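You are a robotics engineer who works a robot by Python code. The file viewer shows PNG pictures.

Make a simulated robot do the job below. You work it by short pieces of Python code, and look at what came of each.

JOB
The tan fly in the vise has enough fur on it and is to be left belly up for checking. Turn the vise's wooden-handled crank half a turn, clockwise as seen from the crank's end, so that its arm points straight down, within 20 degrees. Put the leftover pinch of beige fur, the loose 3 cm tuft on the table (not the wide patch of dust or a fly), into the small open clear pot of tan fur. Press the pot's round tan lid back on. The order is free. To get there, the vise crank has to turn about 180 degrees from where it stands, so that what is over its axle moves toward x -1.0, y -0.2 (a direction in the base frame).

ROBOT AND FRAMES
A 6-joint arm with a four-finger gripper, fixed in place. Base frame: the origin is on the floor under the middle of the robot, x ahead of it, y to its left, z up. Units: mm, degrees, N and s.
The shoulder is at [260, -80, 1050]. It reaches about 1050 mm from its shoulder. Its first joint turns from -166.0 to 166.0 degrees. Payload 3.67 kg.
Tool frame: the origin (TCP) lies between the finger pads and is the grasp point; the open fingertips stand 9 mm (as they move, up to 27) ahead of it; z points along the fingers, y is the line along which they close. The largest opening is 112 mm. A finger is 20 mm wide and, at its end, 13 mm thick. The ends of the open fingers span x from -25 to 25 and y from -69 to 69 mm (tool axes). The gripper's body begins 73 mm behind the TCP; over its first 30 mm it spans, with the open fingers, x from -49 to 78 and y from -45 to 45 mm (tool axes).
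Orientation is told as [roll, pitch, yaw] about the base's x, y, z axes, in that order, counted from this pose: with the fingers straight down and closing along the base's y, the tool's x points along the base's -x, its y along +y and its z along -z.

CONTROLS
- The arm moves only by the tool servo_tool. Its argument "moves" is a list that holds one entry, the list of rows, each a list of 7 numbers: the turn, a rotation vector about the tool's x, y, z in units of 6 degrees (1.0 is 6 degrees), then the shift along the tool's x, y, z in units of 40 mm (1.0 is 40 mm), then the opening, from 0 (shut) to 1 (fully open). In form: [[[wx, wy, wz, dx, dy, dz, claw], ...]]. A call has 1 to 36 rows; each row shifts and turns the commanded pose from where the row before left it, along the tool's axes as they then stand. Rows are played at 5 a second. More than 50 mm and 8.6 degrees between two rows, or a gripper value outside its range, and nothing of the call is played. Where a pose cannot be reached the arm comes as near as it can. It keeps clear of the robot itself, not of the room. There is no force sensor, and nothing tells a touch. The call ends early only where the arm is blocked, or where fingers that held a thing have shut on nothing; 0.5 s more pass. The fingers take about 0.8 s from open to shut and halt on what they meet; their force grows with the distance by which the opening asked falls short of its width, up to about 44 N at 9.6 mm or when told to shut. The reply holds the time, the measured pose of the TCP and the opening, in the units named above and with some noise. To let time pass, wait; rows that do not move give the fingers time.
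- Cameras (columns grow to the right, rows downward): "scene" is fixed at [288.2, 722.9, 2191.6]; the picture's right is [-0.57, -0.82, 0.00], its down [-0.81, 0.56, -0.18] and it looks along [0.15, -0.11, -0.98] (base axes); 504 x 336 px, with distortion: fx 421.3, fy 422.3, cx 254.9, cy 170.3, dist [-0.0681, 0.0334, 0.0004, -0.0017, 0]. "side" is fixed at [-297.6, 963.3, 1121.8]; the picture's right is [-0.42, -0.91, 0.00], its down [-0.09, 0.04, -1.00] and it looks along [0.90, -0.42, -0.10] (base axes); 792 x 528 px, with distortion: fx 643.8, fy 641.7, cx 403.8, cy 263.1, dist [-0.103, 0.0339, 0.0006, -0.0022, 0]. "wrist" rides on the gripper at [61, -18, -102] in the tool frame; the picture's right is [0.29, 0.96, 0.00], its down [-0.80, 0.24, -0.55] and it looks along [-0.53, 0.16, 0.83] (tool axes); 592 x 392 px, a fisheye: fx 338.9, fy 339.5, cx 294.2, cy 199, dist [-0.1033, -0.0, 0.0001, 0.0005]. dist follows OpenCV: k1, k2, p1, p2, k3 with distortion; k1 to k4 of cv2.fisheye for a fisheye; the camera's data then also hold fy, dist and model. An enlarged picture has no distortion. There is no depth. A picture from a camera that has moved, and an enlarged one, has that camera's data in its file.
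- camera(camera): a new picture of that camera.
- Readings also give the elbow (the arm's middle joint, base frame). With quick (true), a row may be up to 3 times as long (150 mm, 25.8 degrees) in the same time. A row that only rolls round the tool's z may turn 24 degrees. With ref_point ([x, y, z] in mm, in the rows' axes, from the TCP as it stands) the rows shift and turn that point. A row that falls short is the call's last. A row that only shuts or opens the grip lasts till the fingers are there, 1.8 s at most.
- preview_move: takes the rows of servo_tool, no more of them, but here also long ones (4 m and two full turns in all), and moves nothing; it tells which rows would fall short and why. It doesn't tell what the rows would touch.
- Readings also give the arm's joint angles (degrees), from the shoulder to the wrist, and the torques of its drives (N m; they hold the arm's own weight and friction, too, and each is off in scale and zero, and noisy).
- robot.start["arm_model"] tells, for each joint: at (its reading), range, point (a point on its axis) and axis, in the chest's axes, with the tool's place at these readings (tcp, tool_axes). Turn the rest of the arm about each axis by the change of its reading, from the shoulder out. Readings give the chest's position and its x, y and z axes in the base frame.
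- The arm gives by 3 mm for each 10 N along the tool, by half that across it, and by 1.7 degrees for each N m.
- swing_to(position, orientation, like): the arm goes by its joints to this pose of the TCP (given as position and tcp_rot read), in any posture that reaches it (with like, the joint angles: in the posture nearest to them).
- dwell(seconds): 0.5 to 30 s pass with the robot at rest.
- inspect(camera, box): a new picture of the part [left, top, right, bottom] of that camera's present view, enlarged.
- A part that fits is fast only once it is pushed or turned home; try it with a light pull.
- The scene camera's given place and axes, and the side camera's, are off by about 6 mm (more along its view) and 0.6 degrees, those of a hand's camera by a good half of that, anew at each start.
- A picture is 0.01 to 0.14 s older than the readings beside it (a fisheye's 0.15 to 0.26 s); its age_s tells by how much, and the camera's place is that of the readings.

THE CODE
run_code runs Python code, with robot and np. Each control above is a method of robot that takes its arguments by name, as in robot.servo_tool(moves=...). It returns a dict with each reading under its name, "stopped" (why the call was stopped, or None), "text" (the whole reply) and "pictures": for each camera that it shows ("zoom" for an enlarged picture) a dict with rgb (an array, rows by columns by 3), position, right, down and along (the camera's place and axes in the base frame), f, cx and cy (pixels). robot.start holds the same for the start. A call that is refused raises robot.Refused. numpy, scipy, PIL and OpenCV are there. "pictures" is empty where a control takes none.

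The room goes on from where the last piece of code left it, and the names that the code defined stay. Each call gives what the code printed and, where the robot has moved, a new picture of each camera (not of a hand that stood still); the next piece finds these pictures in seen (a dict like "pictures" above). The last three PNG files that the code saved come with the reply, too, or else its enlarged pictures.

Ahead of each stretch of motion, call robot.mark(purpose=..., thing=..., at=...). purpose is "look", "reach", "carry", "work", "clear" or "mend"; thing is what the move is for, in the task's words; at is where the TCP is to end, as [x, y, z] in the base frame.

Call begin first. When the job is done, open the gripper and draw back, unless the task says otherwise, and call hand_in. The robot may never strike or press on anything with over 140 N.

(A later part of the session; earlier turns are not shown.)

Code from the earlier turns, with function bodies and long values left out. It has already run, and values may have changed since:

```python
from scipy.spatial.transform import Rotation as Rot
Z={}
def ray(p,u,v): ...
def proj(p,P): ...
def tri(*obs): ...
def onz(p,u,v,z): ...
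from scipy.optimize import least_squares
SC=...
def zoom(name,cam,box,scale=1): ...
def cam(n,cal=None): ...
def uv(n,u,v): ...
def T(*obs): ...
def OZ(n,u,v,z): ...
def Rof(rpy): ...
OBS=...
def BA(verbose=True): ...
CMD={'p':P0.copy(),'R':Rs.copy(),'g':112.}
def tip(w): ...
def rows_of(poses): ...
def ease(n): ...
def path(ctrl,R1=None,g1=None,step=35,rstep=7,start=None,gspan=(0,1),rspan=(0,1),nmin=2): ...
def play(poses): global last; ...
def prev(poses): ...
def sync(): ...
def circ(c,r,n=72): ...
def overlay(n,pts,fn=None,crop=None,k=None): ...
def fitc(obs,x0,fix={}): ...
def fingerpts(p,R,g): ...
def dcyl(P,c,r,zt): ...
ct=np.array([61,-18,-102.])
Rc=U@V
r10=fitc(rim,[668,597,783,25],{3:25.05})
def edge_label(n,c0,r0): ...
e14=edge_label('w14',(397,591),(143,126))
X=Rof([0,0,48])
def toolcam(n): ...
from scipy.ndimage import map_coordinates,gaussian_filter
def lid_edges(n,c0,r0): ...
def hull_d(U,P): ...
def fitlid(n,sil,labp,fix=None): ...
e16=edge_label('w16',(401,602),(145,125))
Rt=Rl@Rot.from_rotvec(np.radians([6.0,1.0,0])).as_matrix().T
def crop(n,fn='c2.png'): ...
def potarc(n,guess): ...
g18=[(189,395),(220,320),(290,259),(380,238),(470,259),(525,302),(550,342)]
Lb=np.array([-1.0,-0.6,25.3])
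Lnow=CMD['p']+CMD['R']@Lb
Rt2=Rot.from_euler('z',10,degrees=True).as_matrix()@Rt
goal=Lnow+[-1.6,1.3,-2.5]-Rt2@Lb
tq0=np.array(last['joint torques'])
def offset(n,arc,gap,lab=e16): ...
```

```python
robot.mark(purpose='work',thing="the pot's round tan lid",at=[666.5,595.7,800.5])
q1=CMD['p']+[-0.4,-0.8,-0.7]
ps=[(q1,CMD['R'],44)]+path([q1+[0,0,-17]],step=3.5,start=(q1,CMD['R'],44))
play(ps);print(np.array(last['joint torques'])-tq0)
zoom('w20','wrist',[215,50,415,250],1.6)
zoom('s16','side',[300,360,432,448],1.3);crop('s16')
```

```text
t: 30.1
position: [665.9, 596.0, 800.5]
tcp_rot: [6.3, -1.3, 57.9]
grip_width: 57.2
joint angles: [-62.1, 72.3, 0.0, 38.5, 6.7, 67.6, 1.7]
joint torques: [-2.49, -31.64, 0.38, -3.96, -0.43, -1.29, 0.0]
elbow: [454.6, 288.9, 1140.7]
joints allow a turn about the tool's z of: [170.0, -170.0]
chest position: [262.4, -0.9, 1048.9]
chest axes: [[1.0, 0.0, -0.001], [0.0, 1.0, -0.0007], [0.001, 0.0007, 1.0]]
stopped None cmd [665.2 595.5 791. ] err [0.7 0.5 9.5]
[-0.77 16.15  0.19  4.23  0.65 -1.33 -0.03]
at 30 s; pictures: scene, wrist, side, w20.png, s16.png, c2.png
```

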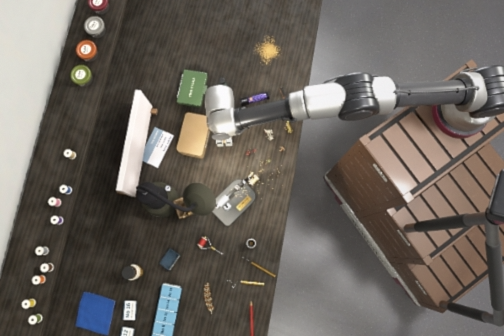

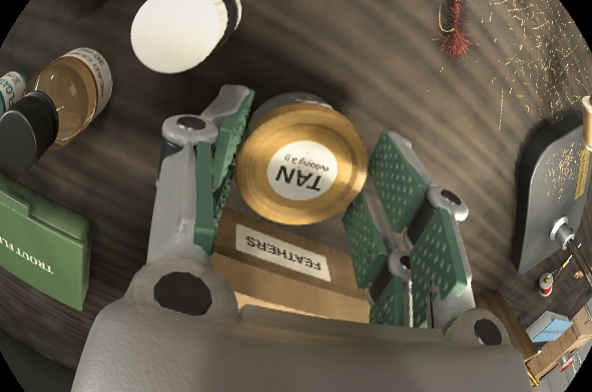

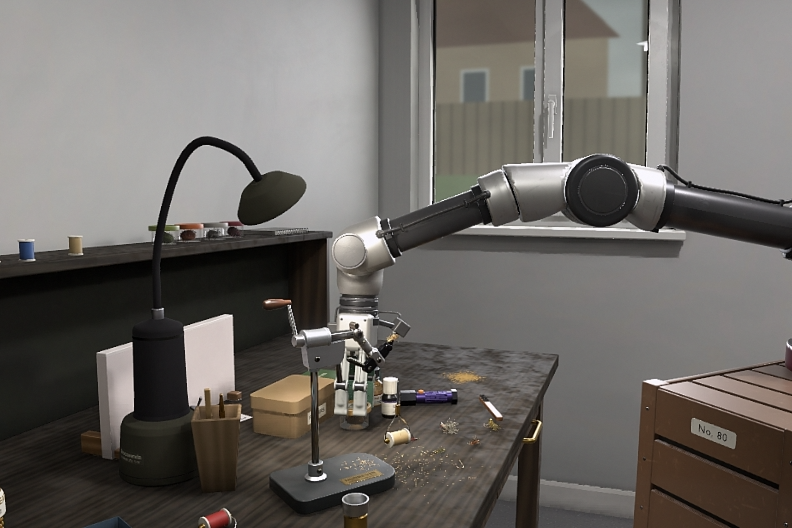

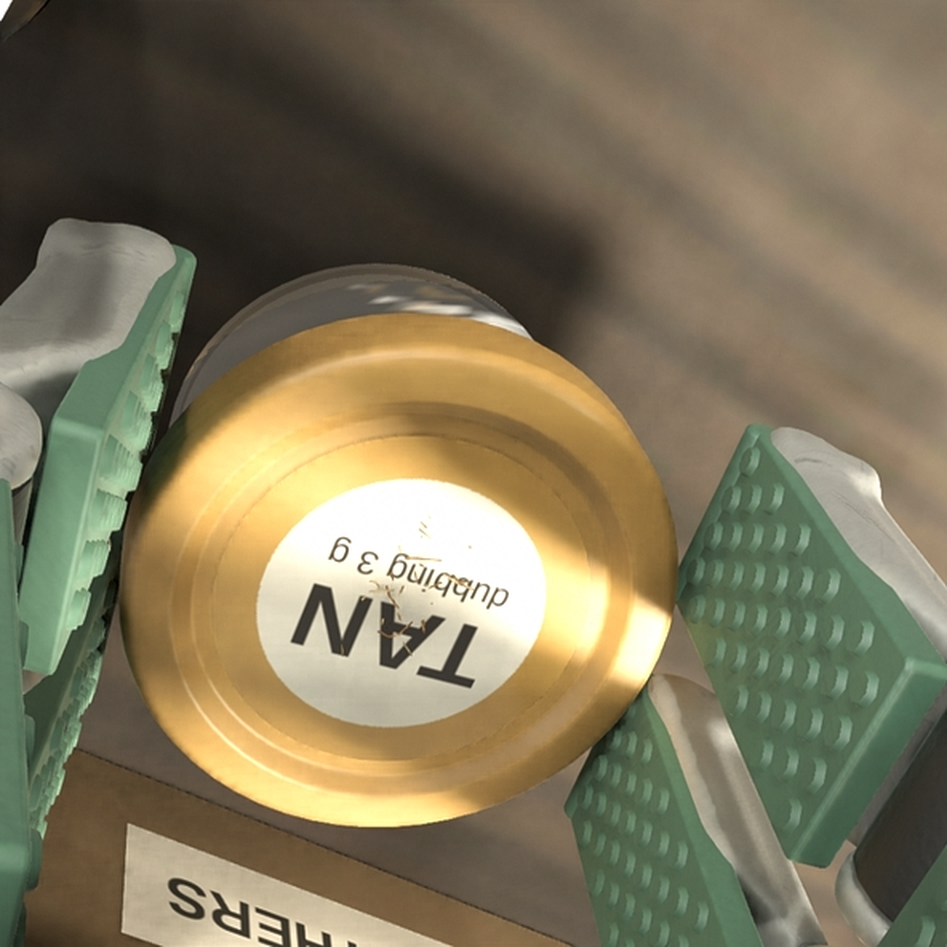

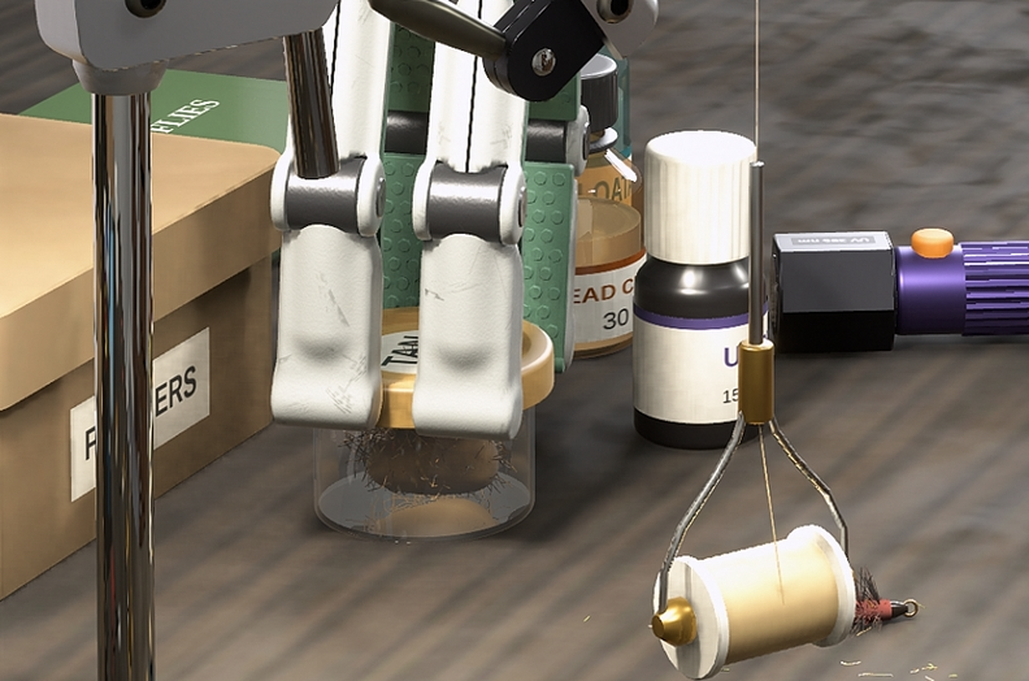

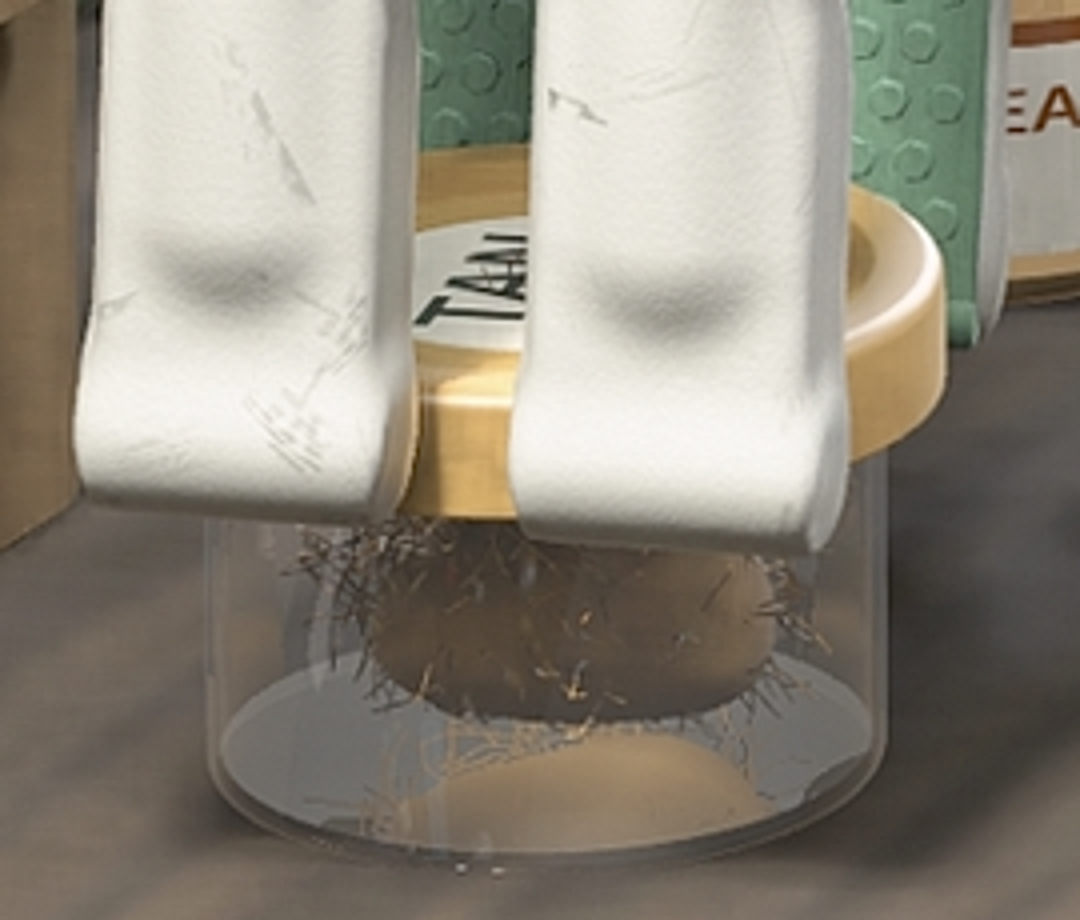

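```python
q0=CMD['p'].copy();Q=CMD['R']
ps=path([q0+[0,0,-4.5]],step=3)
ps+=path([q0+[0,0,13.5]],step=6,start=ps[-1])
robot.mark(purpose='work',thing="the pot's round tan lid",at=[666,596,805.5])
play(ps);print(np.array(last['joint torques'])-tq0)
zoom('w21','wrist',[215,50,415,250],1.6)
zoom('s17','side',[300,360,432,448],1.3);crop('s17')
```

```text
t: 32.1
position: [667.5, 595.5, 804.8]
tcp_rot: [6.2, -1.2, 57.8]
grip_width: 57.2
joint angles: [-62.1, 71.8, 0.0, 38.7, 6.6, 67.8, 1.8]
joint torques: [-1.63, -47.04, 0.28, -8.12, -1.13, 0.15, 0.04]
elbow: [454.3, 286.0, 1143.0]
joints allow a turn about the tool's z of: [170.0, -170.0]
chest position: [260.5, 0.3, 1048.6]
chest axes: [[1.0, 0.0, -0.0015], [0.0, 1.0, -0.0016], [0.0015, 0.0016, 1.0]]
stopped None cmd [665.2 595.5 804.5] err [2.3 0.  0.3]
[ 0.09  0.75  0.09  0.07 -0.05  0.11  0.01]
at 32 s; pictures: scene, wrist, side, w21.png, s17.png, c2.png
```

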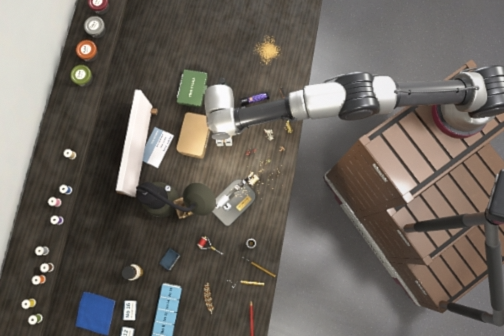

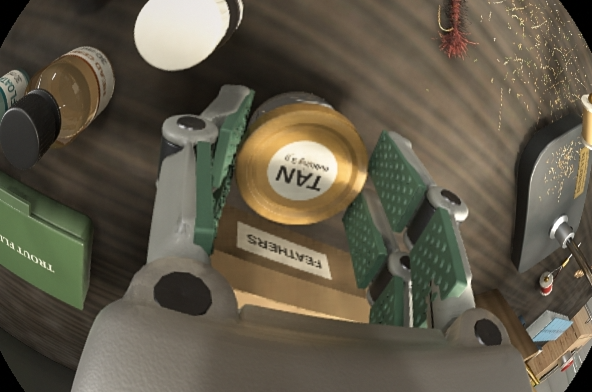

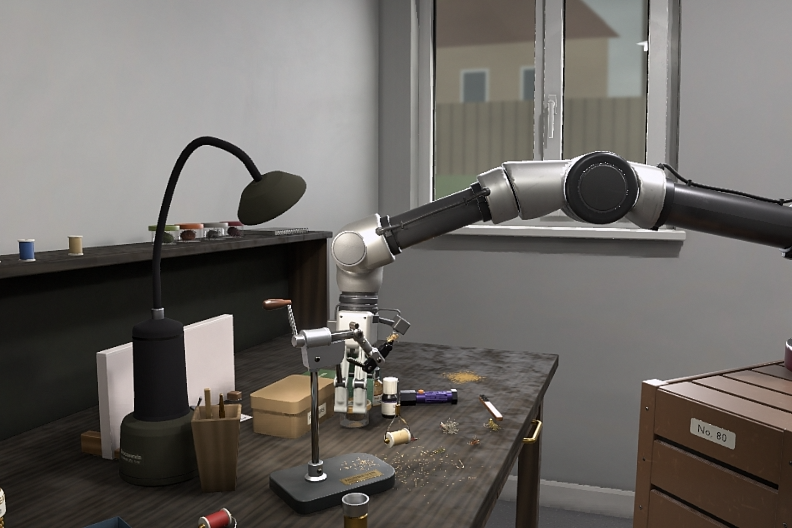

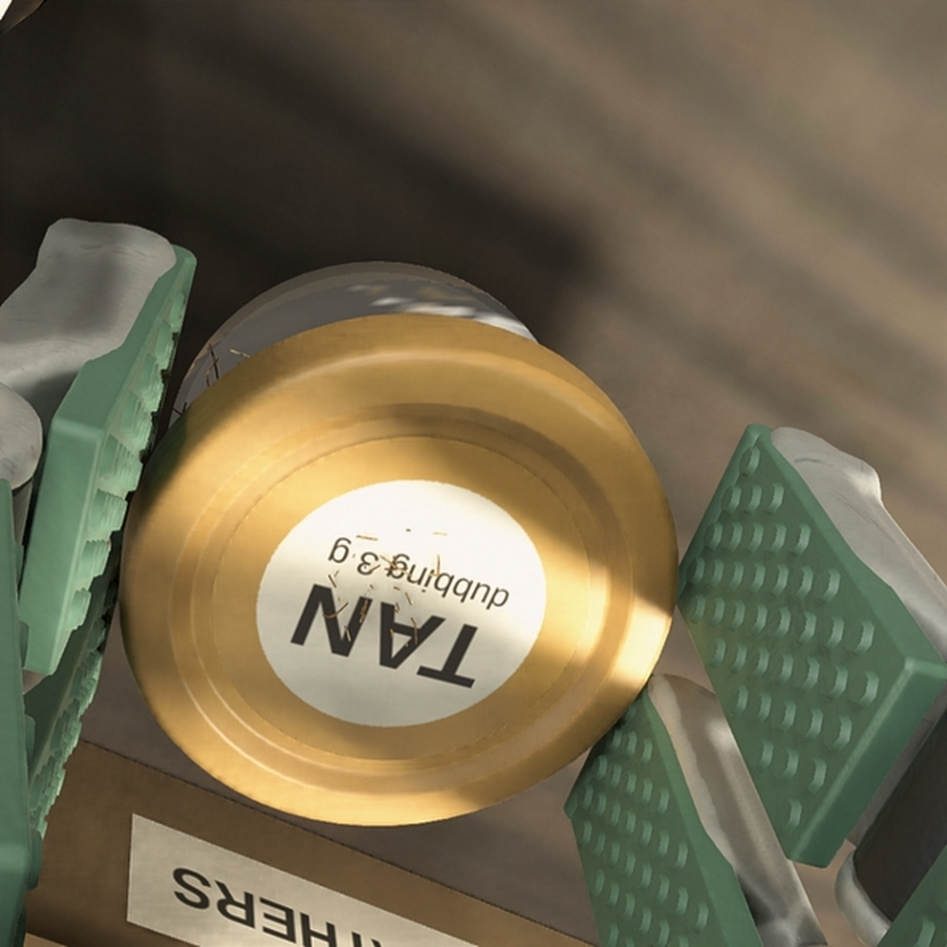

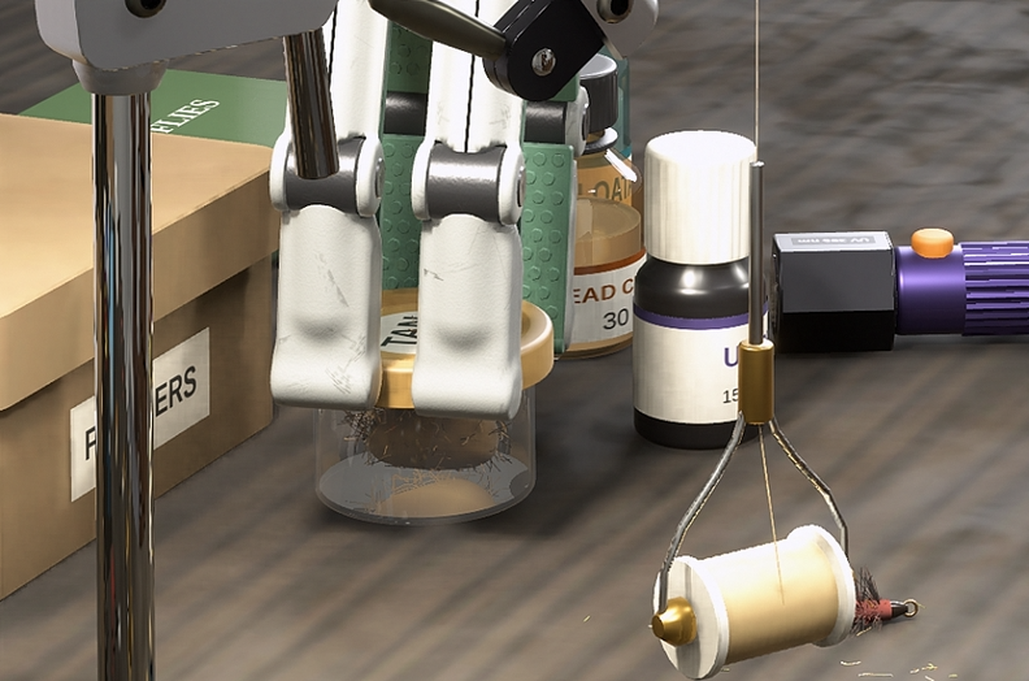

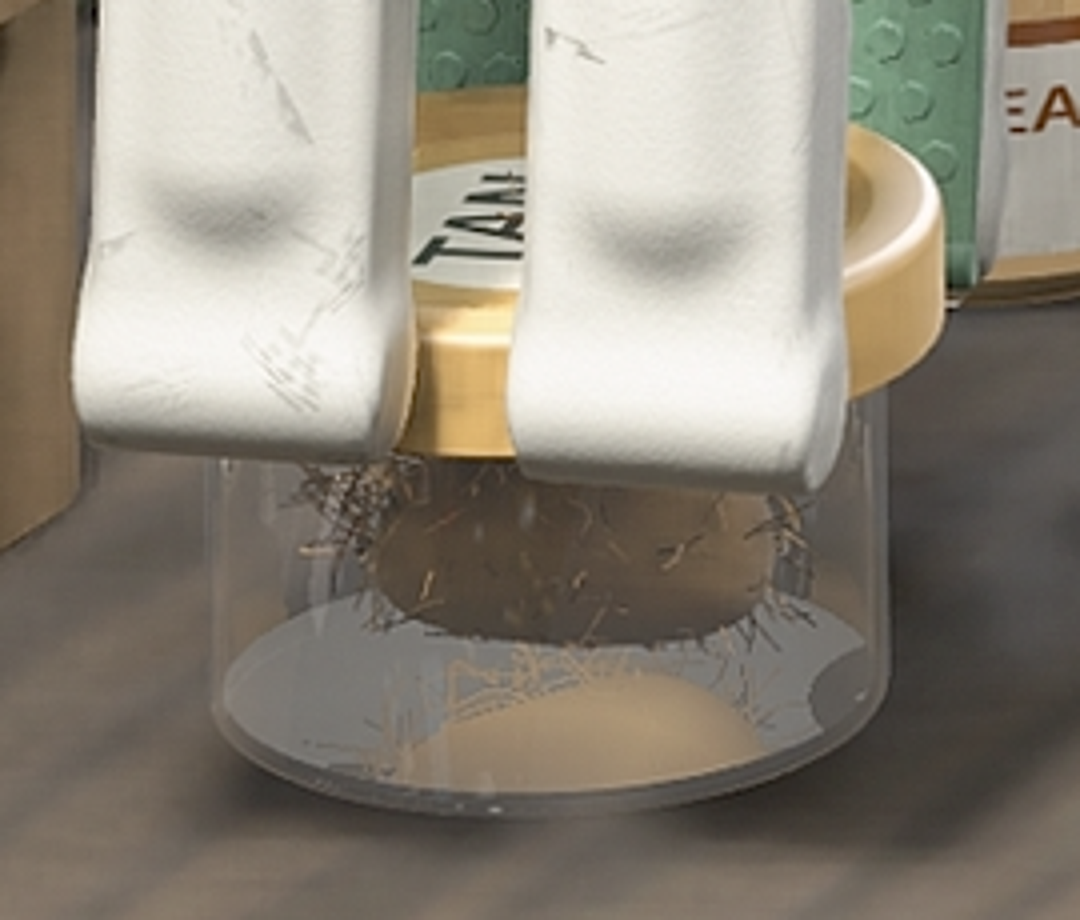

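```python
zoom('s18','side',[250,280,382,368],1.3)
print('handle root',T(('s1',322,134),('w3',602,643)))
print('handle end',T(('s1',120,159),('w3',722,652)))
print('axle end',T(('s1',345,435),('t2',322,511),('w3',563,514)))
print('housing front',T(('t2',447,384),('w3',415,501),('s1',605,395)))
print('hookeye',T(*OBS['hookeye']))
print('stem base',T(('t2',446,500),('sl',582,631),('w3',85,368)))
print('hood',T(('sl',507,142),('t2',115,405)),T(('sl',483,108),('t2',50,475)))
print('pivot',T(('s1',840,378),('t2',572,268)))
print('cup',T(('w3',268,724),('sl',362,536)),T(('w3',325,560),('sl',452,503)),T(('w3',194,667),('sl',370,508)),T(('w3',399,625),('sl',450,531)))
zoom('t4','scene',[130,150,280,260],2)
zoom('s19','side',[110,280,420,520],1.3);
```

```text
handle root (array([475.9, 753.7, 994.5]), [0.4, 0.4])
handle end (array([466.9, 789.4, 995. ]), [0.9, 0.9])
axle end (array([447.9, 757.6, 951.9]), [1.0, 1.4, 1.1])
housing front (array([457.6, 712.2, 950.7]), [1.0, 1.3, 1.1])
hookeye (array([476.6, 603.5, 937.5]), [0.6, 0.7, 0.9])
stem base (array([454.5, 730.4, 770.8]), [0.3, 0.7, 0.6])
hood (array([ 471.1,  776.3, 1124. ]), [0.7, 0.7]) (array([ 462.8,  794.5, 1146.7]), [0.6, 0.6])
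pivot (array([463.1, 669.9, 950. ]), [1.0, 1.0])
cup (array([560.5, 872.4, 832.8]), [5.2, 5.2]) (array([490.8, 811.3, 862.2]), [6.0, 6.0]) (array([557.7, 850.8, 833.5]), [19.7, 19.7]) (array([493.9, 828.3, 862.4]), [19.0, 19.0])
at 32 s; pictures: s18.png, t4.png, s19.png
```

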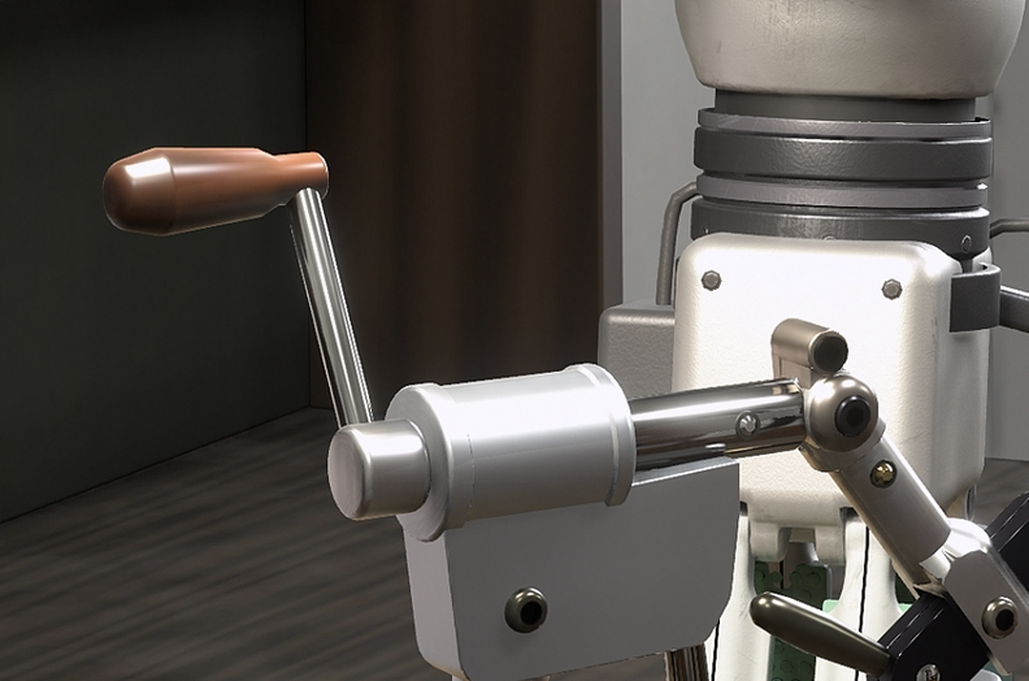

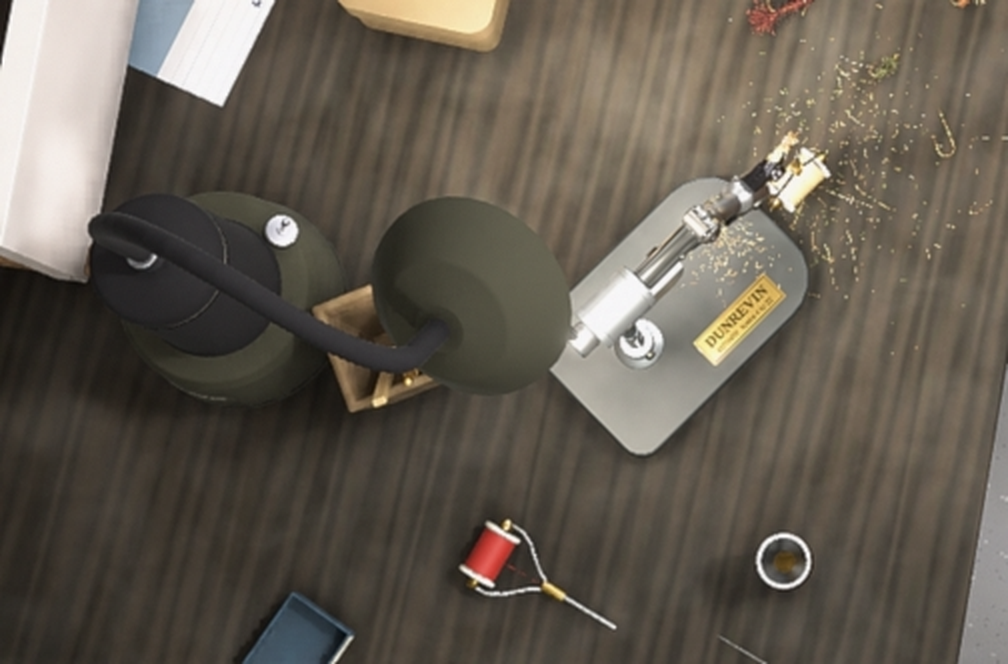

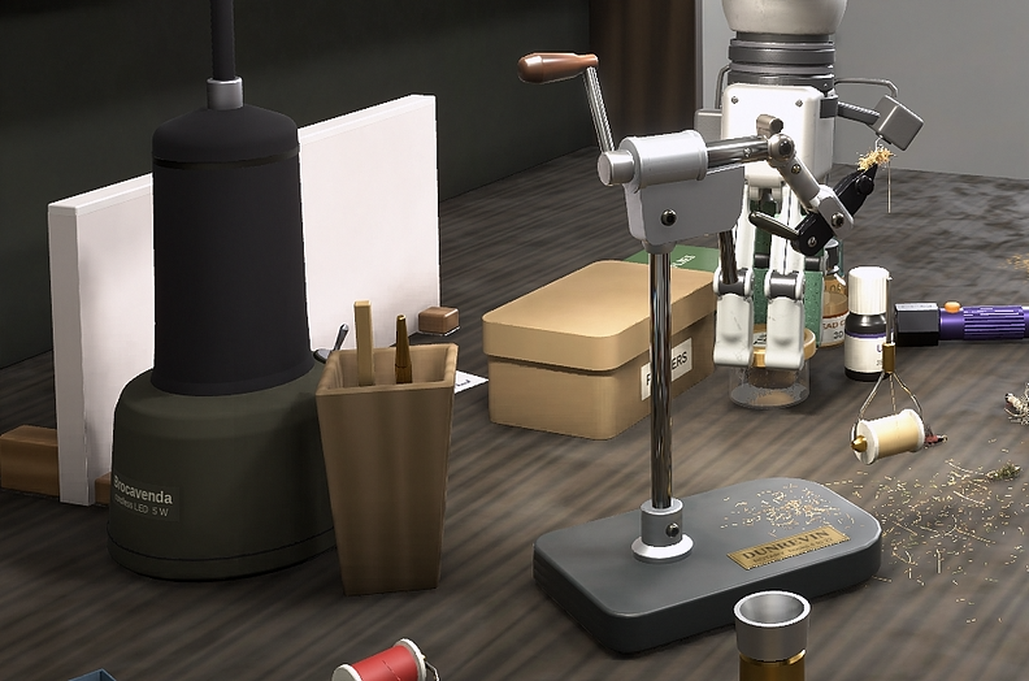

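```python
A=np.array([-0.170,0.9854,0]);N=np.array([A[1],-A[0],0]);UP=np.array([0,0,1.])
C0=np.array([451.1,749.4,951.0]);RC=50.0
def Hpos(th,s=29): return C0+s*A+RC*(-np.sin(np.radians(th))*N+np.cos(np.radians(th))*UP)
def Rcr(phi,beta=14):
    B=np.stack([-A,-UP,N],1)
    return Rot.from_rotvec(np.radians(phi)*A).as_matrix()@Rot.from_euler('z',beta,degrees=True).as_matrix()@B
HT=np.array([15,0,11.])
def pose(th,phi): R=Rcr(phi);return Hpos(th)-R@HT,R
def seg(a,b,r,n=12): return [(np.array(a,float)+t*(np.array(b,float)-a),r) for t in np.linspace(0,1,n)]
OBST={'vise':seg(C0+6*A,C0-85*A,14)+seg(C0-85*A,[477,603,937],18)+seg([454.5,730,770],[454.5,730,950],8)+seg([476,603,937],[476,603,810],8)+seg([476,603,815],[476,603,816],22,2),
 'crank':seg(Hpos(-28,0),Hpos(-28,36),7),'hood':[(np.array([471,776,1124.]),47)],'bottle':seg([686,523,760],[686,523,808],15),'stacker':seg([310,729,760],[310,729,797],14),
 'cup':seg([525,842,780],[525,842,815],48)+seg([510,850,840],[491,856,888],6)}
def handpts(p,R,g):
    L=[(x,y,z) for x in (-49,-25,0,28) for y in (-42,0,42) for z in (-73,-100,-135)]+[(x,y,z) for x in (55,85) for y in (-38,0) for z in (-95,-140)]
    L+=[(48*np.cos(a),48*np.sin(a),z) for a in np.arange(8)*np.pi/4 for z in (-180,-237,-280)]
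    F=fingerpts(p,R,g)[:-12]
    return np.r_[F,p+np.array(L)@R.T]
def clear(ps):
    for k,O in OBST.items():
        c=np.array([o[0] for o in O]);r=np.array([o[1] for o in O])
        d=[(np.linalg.norm(handpts(*x)[:,None]-c,axis=2)-r).min() for x in ps];print(k,round(min(d)),'row',int(np.argmin(d)),end='; ')
    print()
pg,Rg=pose(-28,20);print(pg,Rg.round(2))
pre=pg-45*Rg[:,2]
qd=CMD['p']+[0,0,-4.3];Q=CMD['R']
rel=path([qd],nmin=3)+[(qd,Q,60),(qd,Q,67),(qd,Q,67)]
tr=path([qd+[8,-2,170],[640,540,1060],[370,540,1070],pre-70*Rg[:,2],pre],Rg,30,step=42,start=(qd,Q,67),rspan=(.12,.88),gspan=(.3,.8))
print(len(rel),len(tr));clear(tr);print([x[0].round().tolist() for x in tr])
prev(rel+tr)
turn=[(*pose(-28+194*e,20*(1-e)),13) for e in np.linspace(0,1,12)]
clear(turn);prev(tr[2::3]+turn)
pts=np.array([Hpos(-28,s) for s in range(0,42,4)]+[C0+s*A for s in range(-150,10,6)]+[C0+3*A+t*(Hpos(-28,0)-C0) for t in np.linspace(0,1,10)])
overlay('s18',pts);overlay('w3',pts,crop=60,k=2.5);overlay('t2',pts)
```

```text
[ 454.03558789  791.40202335 1000.03856349] [[ 0.39 -0.34  0.86]
 [-0.92 -0.06  0.39]
 [-0.08 -0.94 -0.33]]
6 27
vise 15 row 26; crank 23 row 26; hood 44 row 26; bottle 10 row 0; stacker 191 row 26; cup 122 row 26; 
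[[665.0, 595.0, 802.0], [665.0, 595.0, 808.0], [666.0, 595.0, 817.0], [666.0, 594.0, 830.0], [666.0, 593.0, 847.0], [665.0, 592.0, 867.0], [662.0, 589.0, 889.0], [656.0, 585.0, 913.0], [646.0, 581.0, 939.0], [631.0, 577.0, 964.0], [610.0, 575.0, 987.0], [584.0, 575.0, 1006.0], [555.0, 578.0, 1021.0], [525.0, 585.0, 1032.0], [495.0, 596.0, 1040.0], [466.0, 611.0, 1044.0], [442.0, 629.0, 1046.0], [421.0, 651.0, 1045.0], [406.0, 673.0, 1042.0], [396.0, 697.0, 1039.0], [392.0, 718.0, 1034.0], [393.0, 737.0, 1029.0], [397.0, 753.0, 1025.0], [403.0, 764.0, 1021.0], [409.0, 770.0, 1018.0], [414.0, 773.0, 1016.0], [415.0, 774.0, 1015.0]]
33 every row is in reach
vise 15 row 3; crank -1 row 1; hood 43 row 0; bottle 335 row 11; stacker 51 row 11; cup 64 row 11; 
21 every row is in reach
at 32 s; pictures: scene, wrist, side, o_s18.png, o_w3.png, o_t2.png
```

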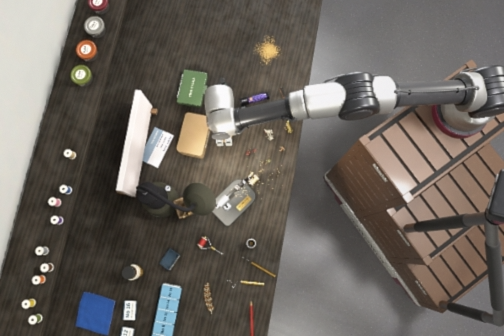

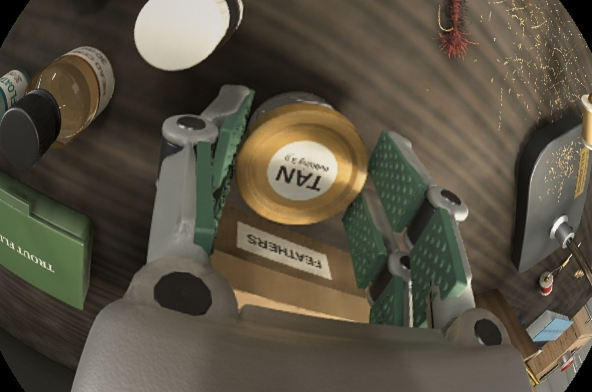

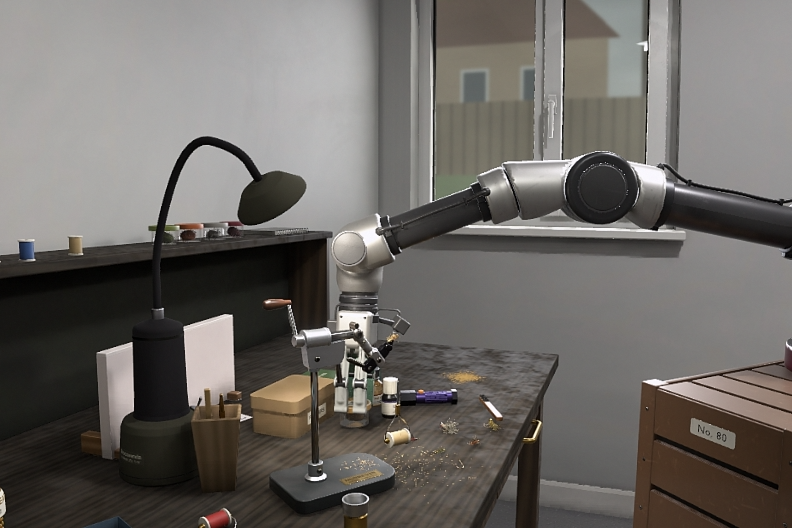

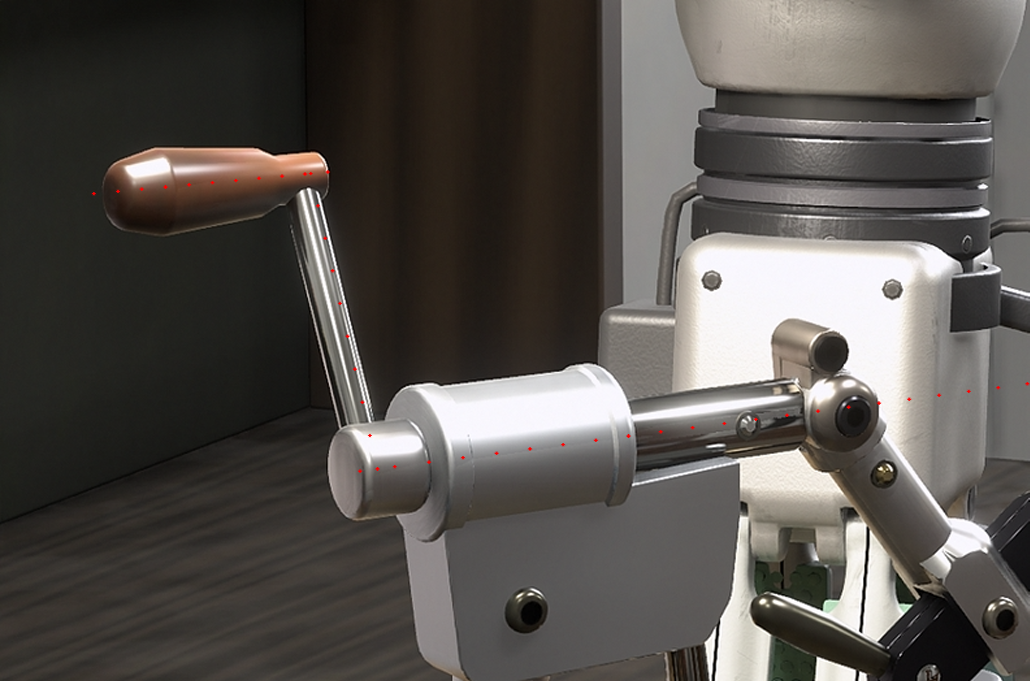

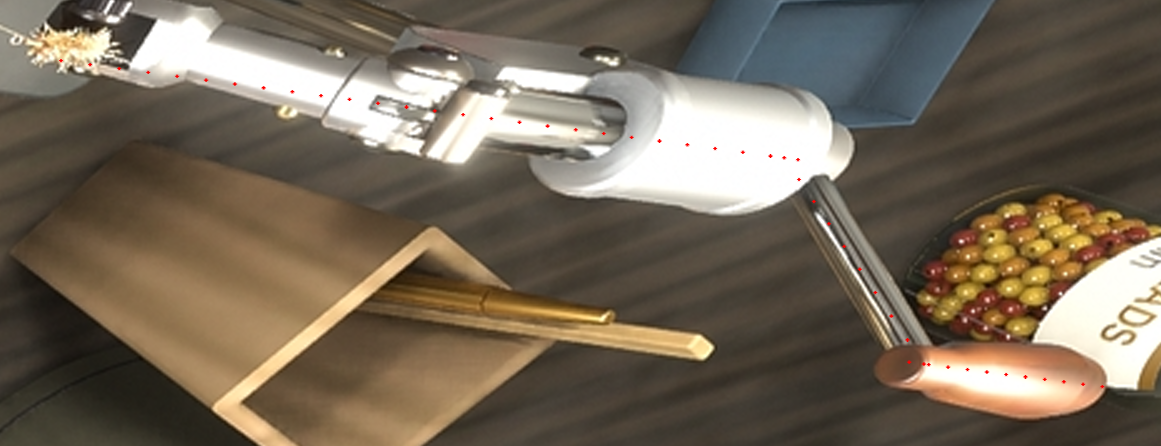

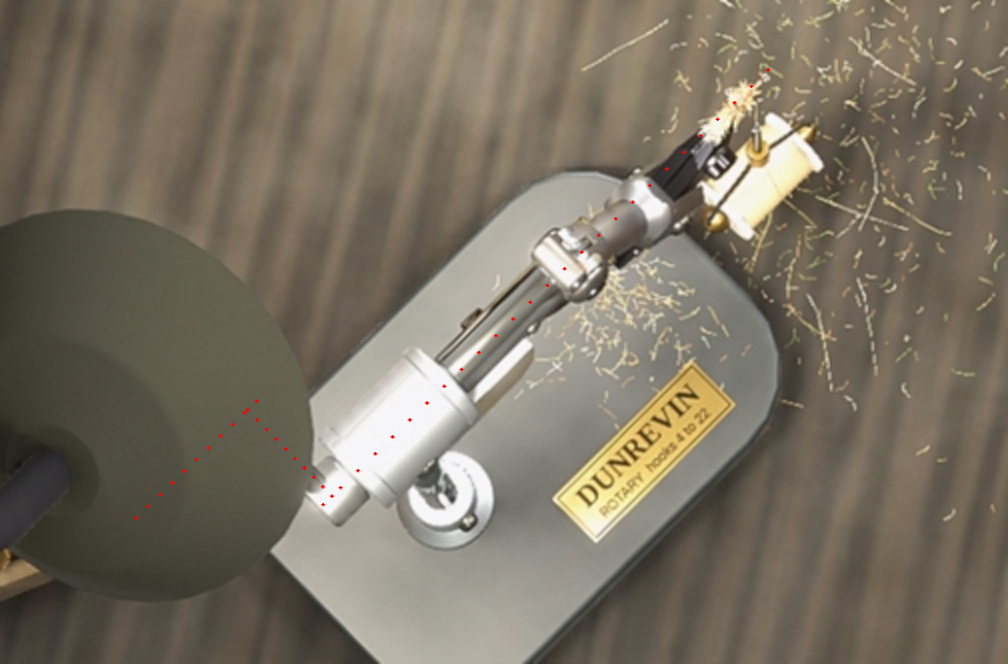

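```python
robot.mark(purpose='clear',thing="the pot's round tan lid",at=[float(x) for x in qd])
play(rel[:-1])
assert last['grip_width']>63 and last['stopped'] is None
robot.mark(purpose='reach',thing="the vise's wooden-handled crank",at=[float(x) for x in pg])
play(tr)
P5=np.array(last['position']);R5=Rof(last['tcp_rot'])
zoom('w22','wrist',[200,20,460,260],1.6)
zoom('s20','side',[220,260,400,380],1.3)
zoom('s21','side',[300,360,432,448],1.3);
```

```text
t: 34.1
position: [668.0, 595.4, 800.4]
tcp_rot: [6.3, -1.1, 57.6]
grip_width: 66.4
joint angles: [-62.1, 72.2, 0.0, 38.4, 6.6, 67.9, 1.8]
joint torques: [-1.37, -47.38, 0.54, -8.23, -1.14, 0.28, -0.03]
elbow: [456.4, 285.6, 1141.1]
joints allow a turn about the tool's z of: [170.0, -170.0]
chest position: [260.5, 0.3, 1048.6]
chest axes: [[1.0, 0.0, -0.0015], [0.0, 1.0, -0.0016], [0.0015, 0.0016, 1.0]]
stopped None cmd [665.2 595.5 800.2] err [ 2.8 -0.1  0.2]
t: 39.8
position: [416.2, 774.1, 1017.2]
tcp_rot: [-70.7, -5.2, 113.0]
grip_width: 29.9
joint angles: [-94.0, 60.4, 0.0, 64.6, -85.1, 62.4, 35.7]
joint torques: [-1.24, -45.11, 0.62, -8.55, -1.47, 1.27, -0.11]
elbow: [231.0, 308.2, 1225.5]
joints allow a turn about the tool's z of: [130.0, -200.0]
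chest position: [261.1, 2.1, 1050.0]
chest axes: [[1.0, 0.0, -0.001], [0.0, 1.0, -0.0018], [0.001, 0.0018, 1.0]]
stopped None cmd [ 415.5  773.7 1015. ] err [0.7 0.4 2.2]
at 40 s; pictures: scene, wrist, side, w22.png, s20.png, s21.png
```

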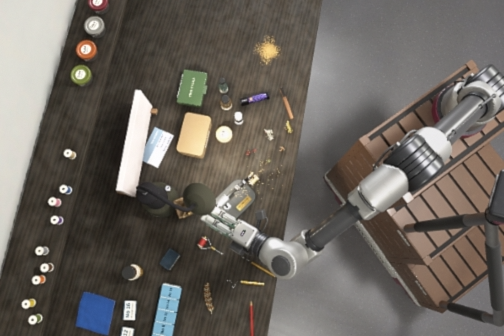

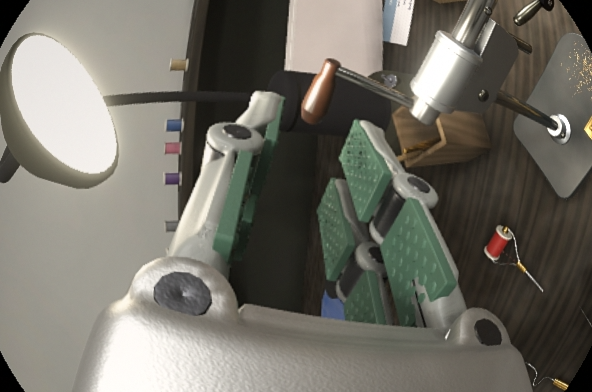

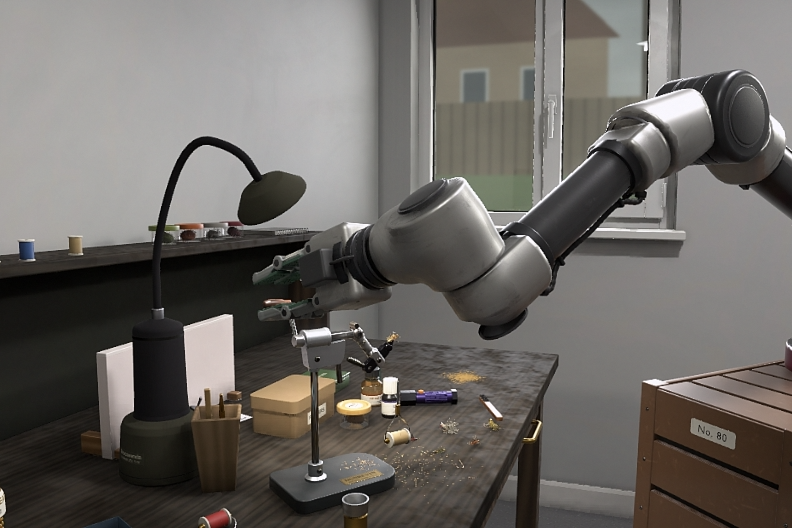

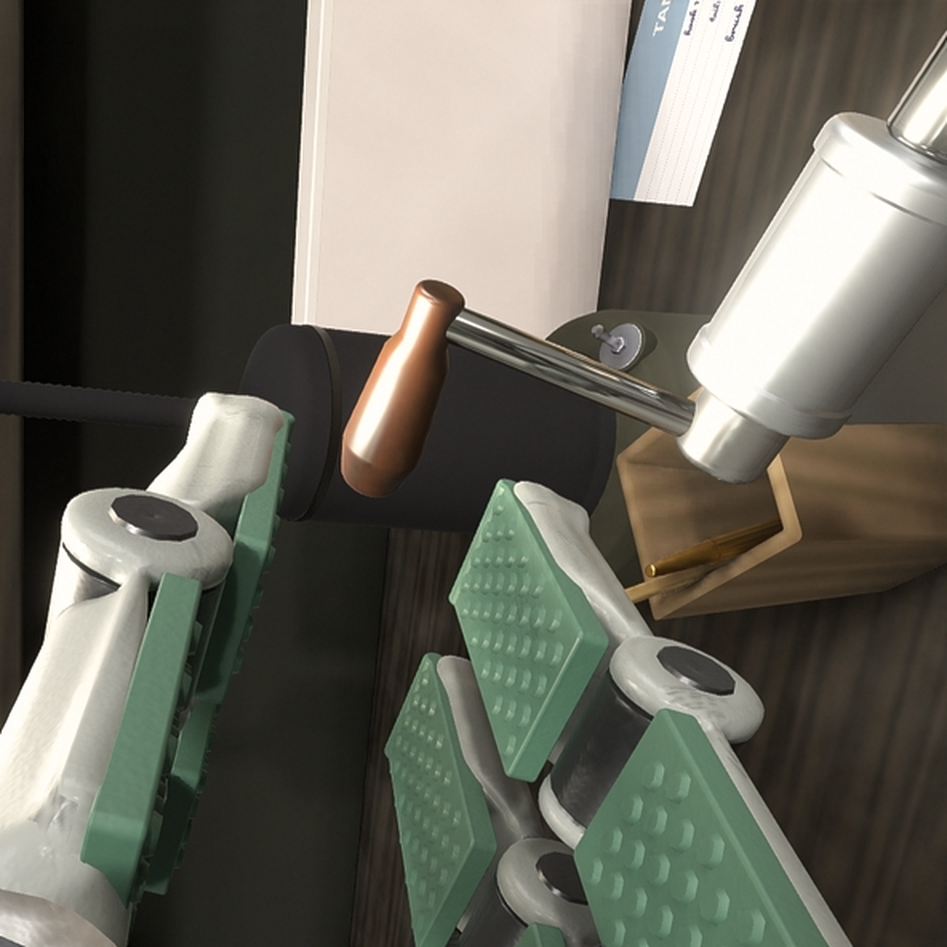

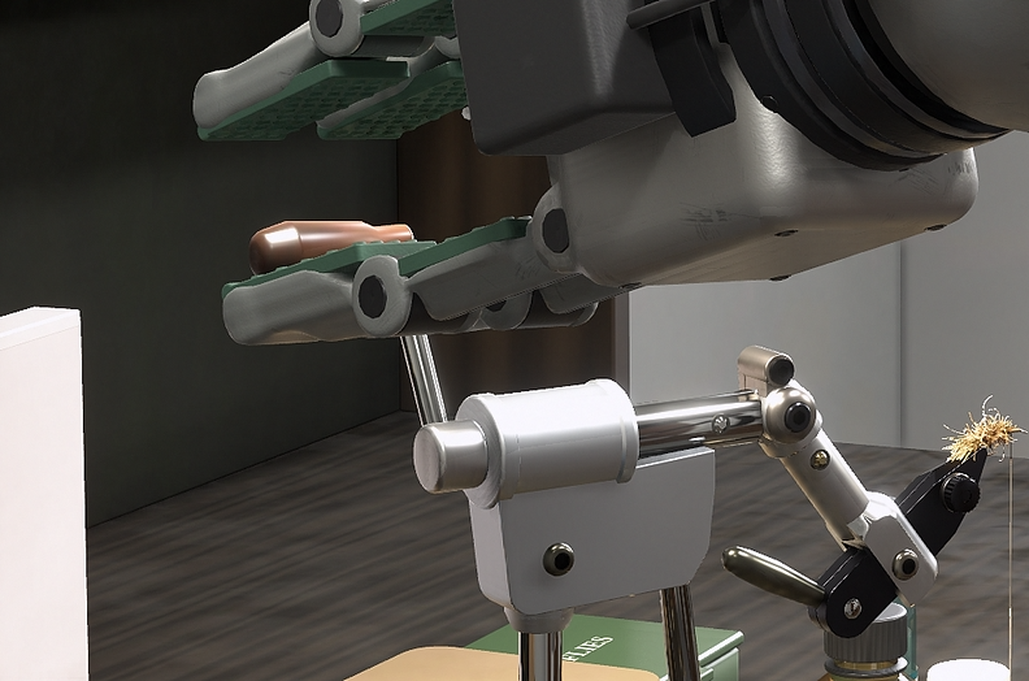

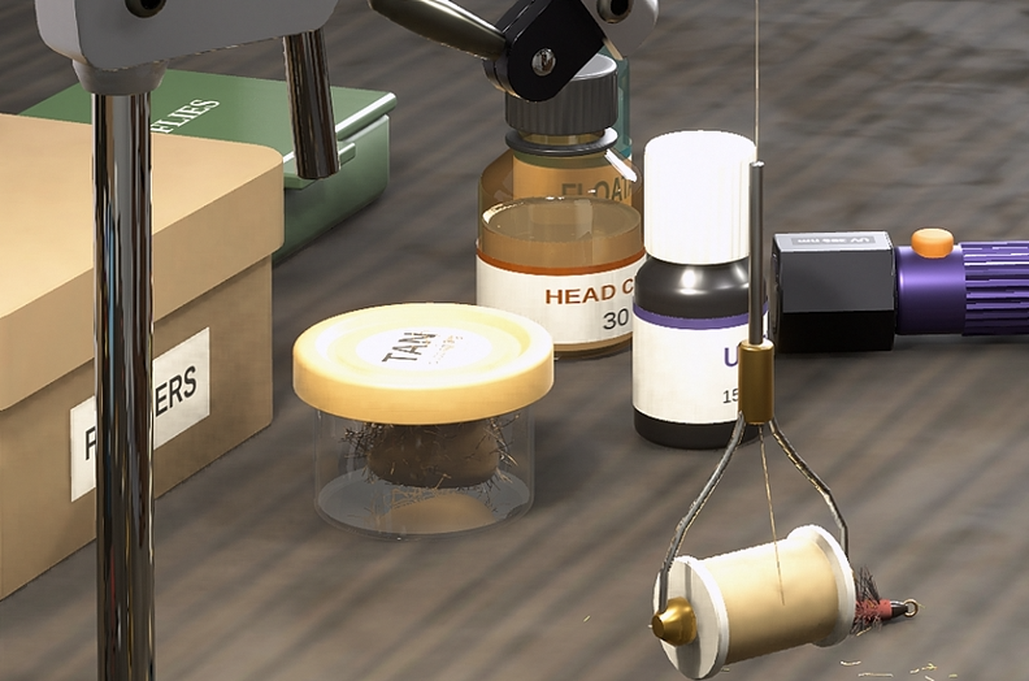

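```python
zoom('w23','wrist',[380,0,590,160],1.6)
LINES={'h':[('w22',440,294),('w22',382,453),('s18',320,172),('s18',165,191.5),('w3',602,643),('w3',700,651)],
'r':[('w22',460,327),('w22',690,418),('s18',305,200),('s18',356,420),('w3',552,540),('w3',606,628)],
'a':[('w22',728,452),('s18',345,472),('s18',640,434),('s18',790,414),('t2',322,511),('t2',460,372),('t2',550,285),('w3',415,499),('w3',563,514)]}
def crank_res(x):
    a=np.array([-np.sin(np.radians(x[5])),np.cos(np.radians(x[5])),0]);n=np.array([a[1],-a[0],0])
    c=C0+x[0]*N+x[1]*UP+x[4]*A;e=-np.sin(np.radians(x[2]))*n+np.cos(np.radians(x[2]))*UP
    Ls={'h':(c+x[3]*e,a),'r':(c,e),'a':(c,a)};r=[]
    off={'w22':x[6:9],'w3':x[9:12],'t2':x[12:15],'s18':np.zeros(3)}
    for k,obs in LINES.items():
        for nm,u,v in obs:
            o,d=ray(cam(nm),*uv(nm,u,v));o=o+off[nm];m=np.cross(d,Ls[k][1]);m/=np.linalg.norm(m)
            r.append(m@(Ls[k][0]-o)/{'w22':.25,'s18':.25,'w3':.5,'t2':.5}[nm])
    return np.r_[r,x[6:15]/1.5,(x[5]-9.8)/.4]
o=least_squares(crank_res,np.r_[0,0,-28,50,3,9.8,np.zeros(9)]);print(o.x.round(2));print(o.fun.round(1));print(np.sqrt(np.diag(np.linalg.inv(o.jac.T@o.jac))).round(2))
xc=o.x
p=Z['w22'];Rw=np.stack([p['right'],p['down'],p['along']],1);Rtt=Rw@Rc.T;print('tcp by picture',(p['position']-Rtt@ct).round(1),'corrected',(p['position']-Rtt@ct+xc[6:9]).round(1),'cmd',CMD['p'].round(1),'read',P5)
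pts=np.array([P5+R5@[x,y,27.3] for x in (-25,-5,5,25) for y in (-15,15)]);overlay('s20',pts,crop=80,k=3)
```

```text
[-3.700e-01 -3.000e-02 -3.029e+01  5.048e+01  4.340e+00  1.026e+01
 -1.400e-01  1.370e+00 -6.500e-01  6.200e-01  8.300e-01  7.000e-01
  5.600e-01  1.000e-01  7.000e-02]
[-1.2  0.8 -1.2  1.9 -1.4  0.7  0.7 -0.8 -1.   1.3 -0.4  0.   0.3 -0.8
  0.   0.   0.2 -0.5  0.4 -0.5  1.7 -0.1  0.9 -0.4  0.4  0.6  0.5  0.4
  0.1  0.   1.1]
[0.86 0.26 0.47 0.24 0.44 0.25 0.96 0.7  0.59 0.93 1.26 0.97 0.89 1.48
 1.49]
tcp by picture [ 416.3  771.5 1018.1] corrected [ 416.2  772.9 1017.4] cmd [ 415.5  773.7 1015. ] read [ 416.2  774.1 1017.2]
at 40 s; pictures: w23.png, o_s20.png
```

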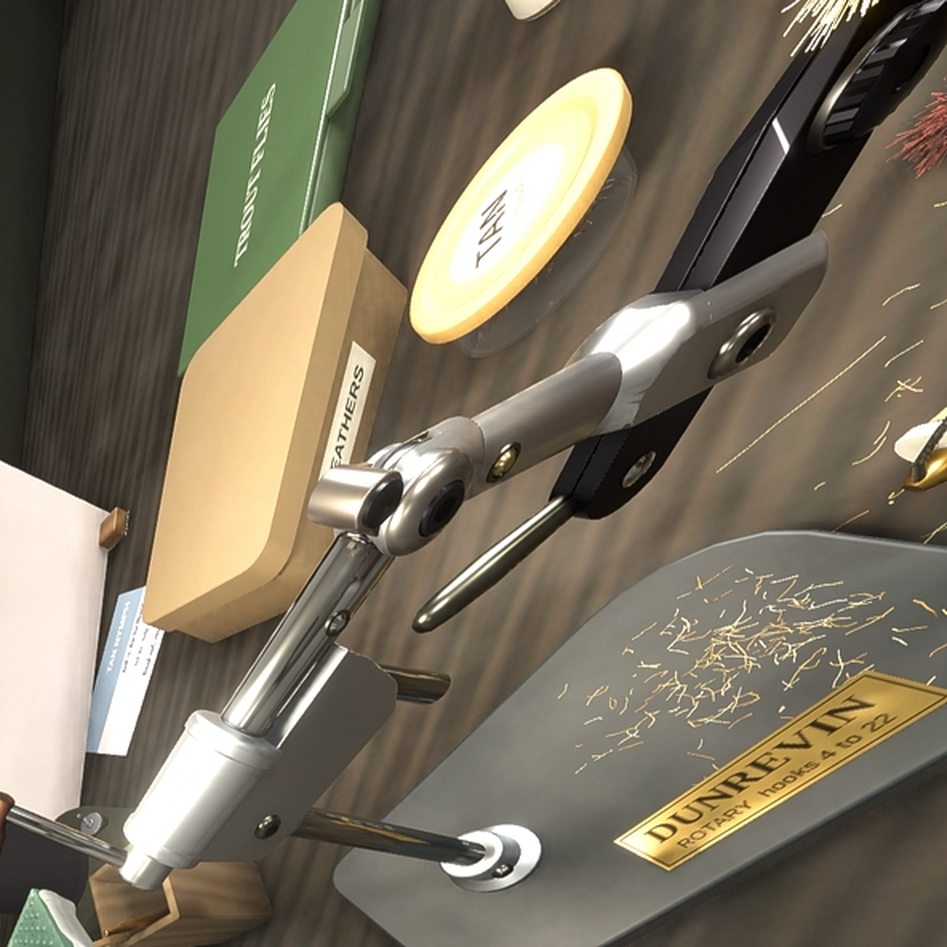

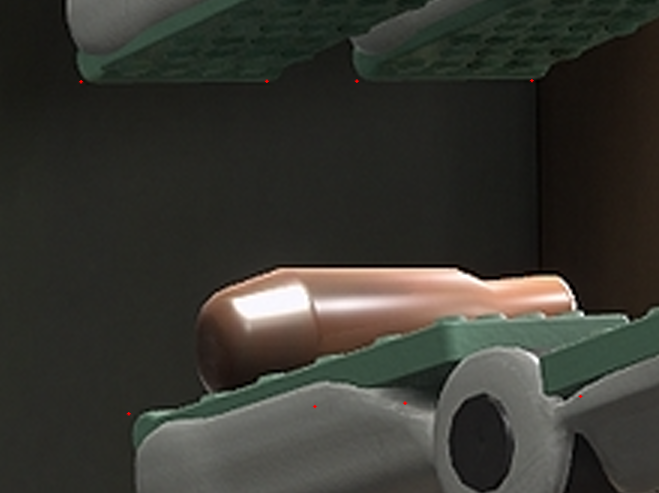

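```python
C0=C0+xc[0]*N+xc[1]*UP;RC=50.4
A=np.array([-np.sin(np.radians(10.1)),np.cos(np.radians(10.1)),0]);N=np.array([A[1],-A[0],0])
ERR=np.array([0.7,-0.2,1.9])
def pose(th,phi): R=Rcr(phi);return Hpos(th,28)-R@HT-ERR,R
pg,Rg=pose(-30.2,20)
ps=path([pg],Rg,26,step=16,gspan=(.5,1))
ps+=[(pg,Rg,19),(pg,Rg,12.2),(pg,Rg,12.2)]
tq0=np.array(last['joint torques'])
robot.mark(purpose='reach',thing="the vise's wooden-handled crank",at=[float(x) for x in pg])
play(ps);print(np.array(last['joint torques'])-tq0)
zoom('w24','wrist',[200,20,460,260],1.6)
zoom('s22','side',[220,260,400,380],1.3);
```

```text
t: 42.2
position: [454.6, 790.0, 999.8]
tcp_rot: [-70.7, -5.3, 113.4]
grip_width: 13.2
joint angles: [-91.0, 64.5, 0.0, 58.9, -86.0, 59.7, 33.7]
joint torques: [-1.19, -48.31, 0.28, -9.19, -1.47, 1.45, 0.04]
elbow: [250.2, 319.2, 1195.9]
joints allow a turn about the tool's z of: [140.0, -200.0]
chest position: [261.2, 2.2, 1050.0]
chest axes: [[1.0, 0.0, -0.0011], [0.0, 1.0, -0.0019], [0.0011, 0.0019, 1.0]]
stopped None cmd [454.8 790.9 997.5] err [-0.2 -0.9  2.3]
[ 0.05 -3.2  -0.34 -0.64  0.    0.18  0.15]
at 42 s; pictures: scene, wrist, side, w24.png, s22.png
```

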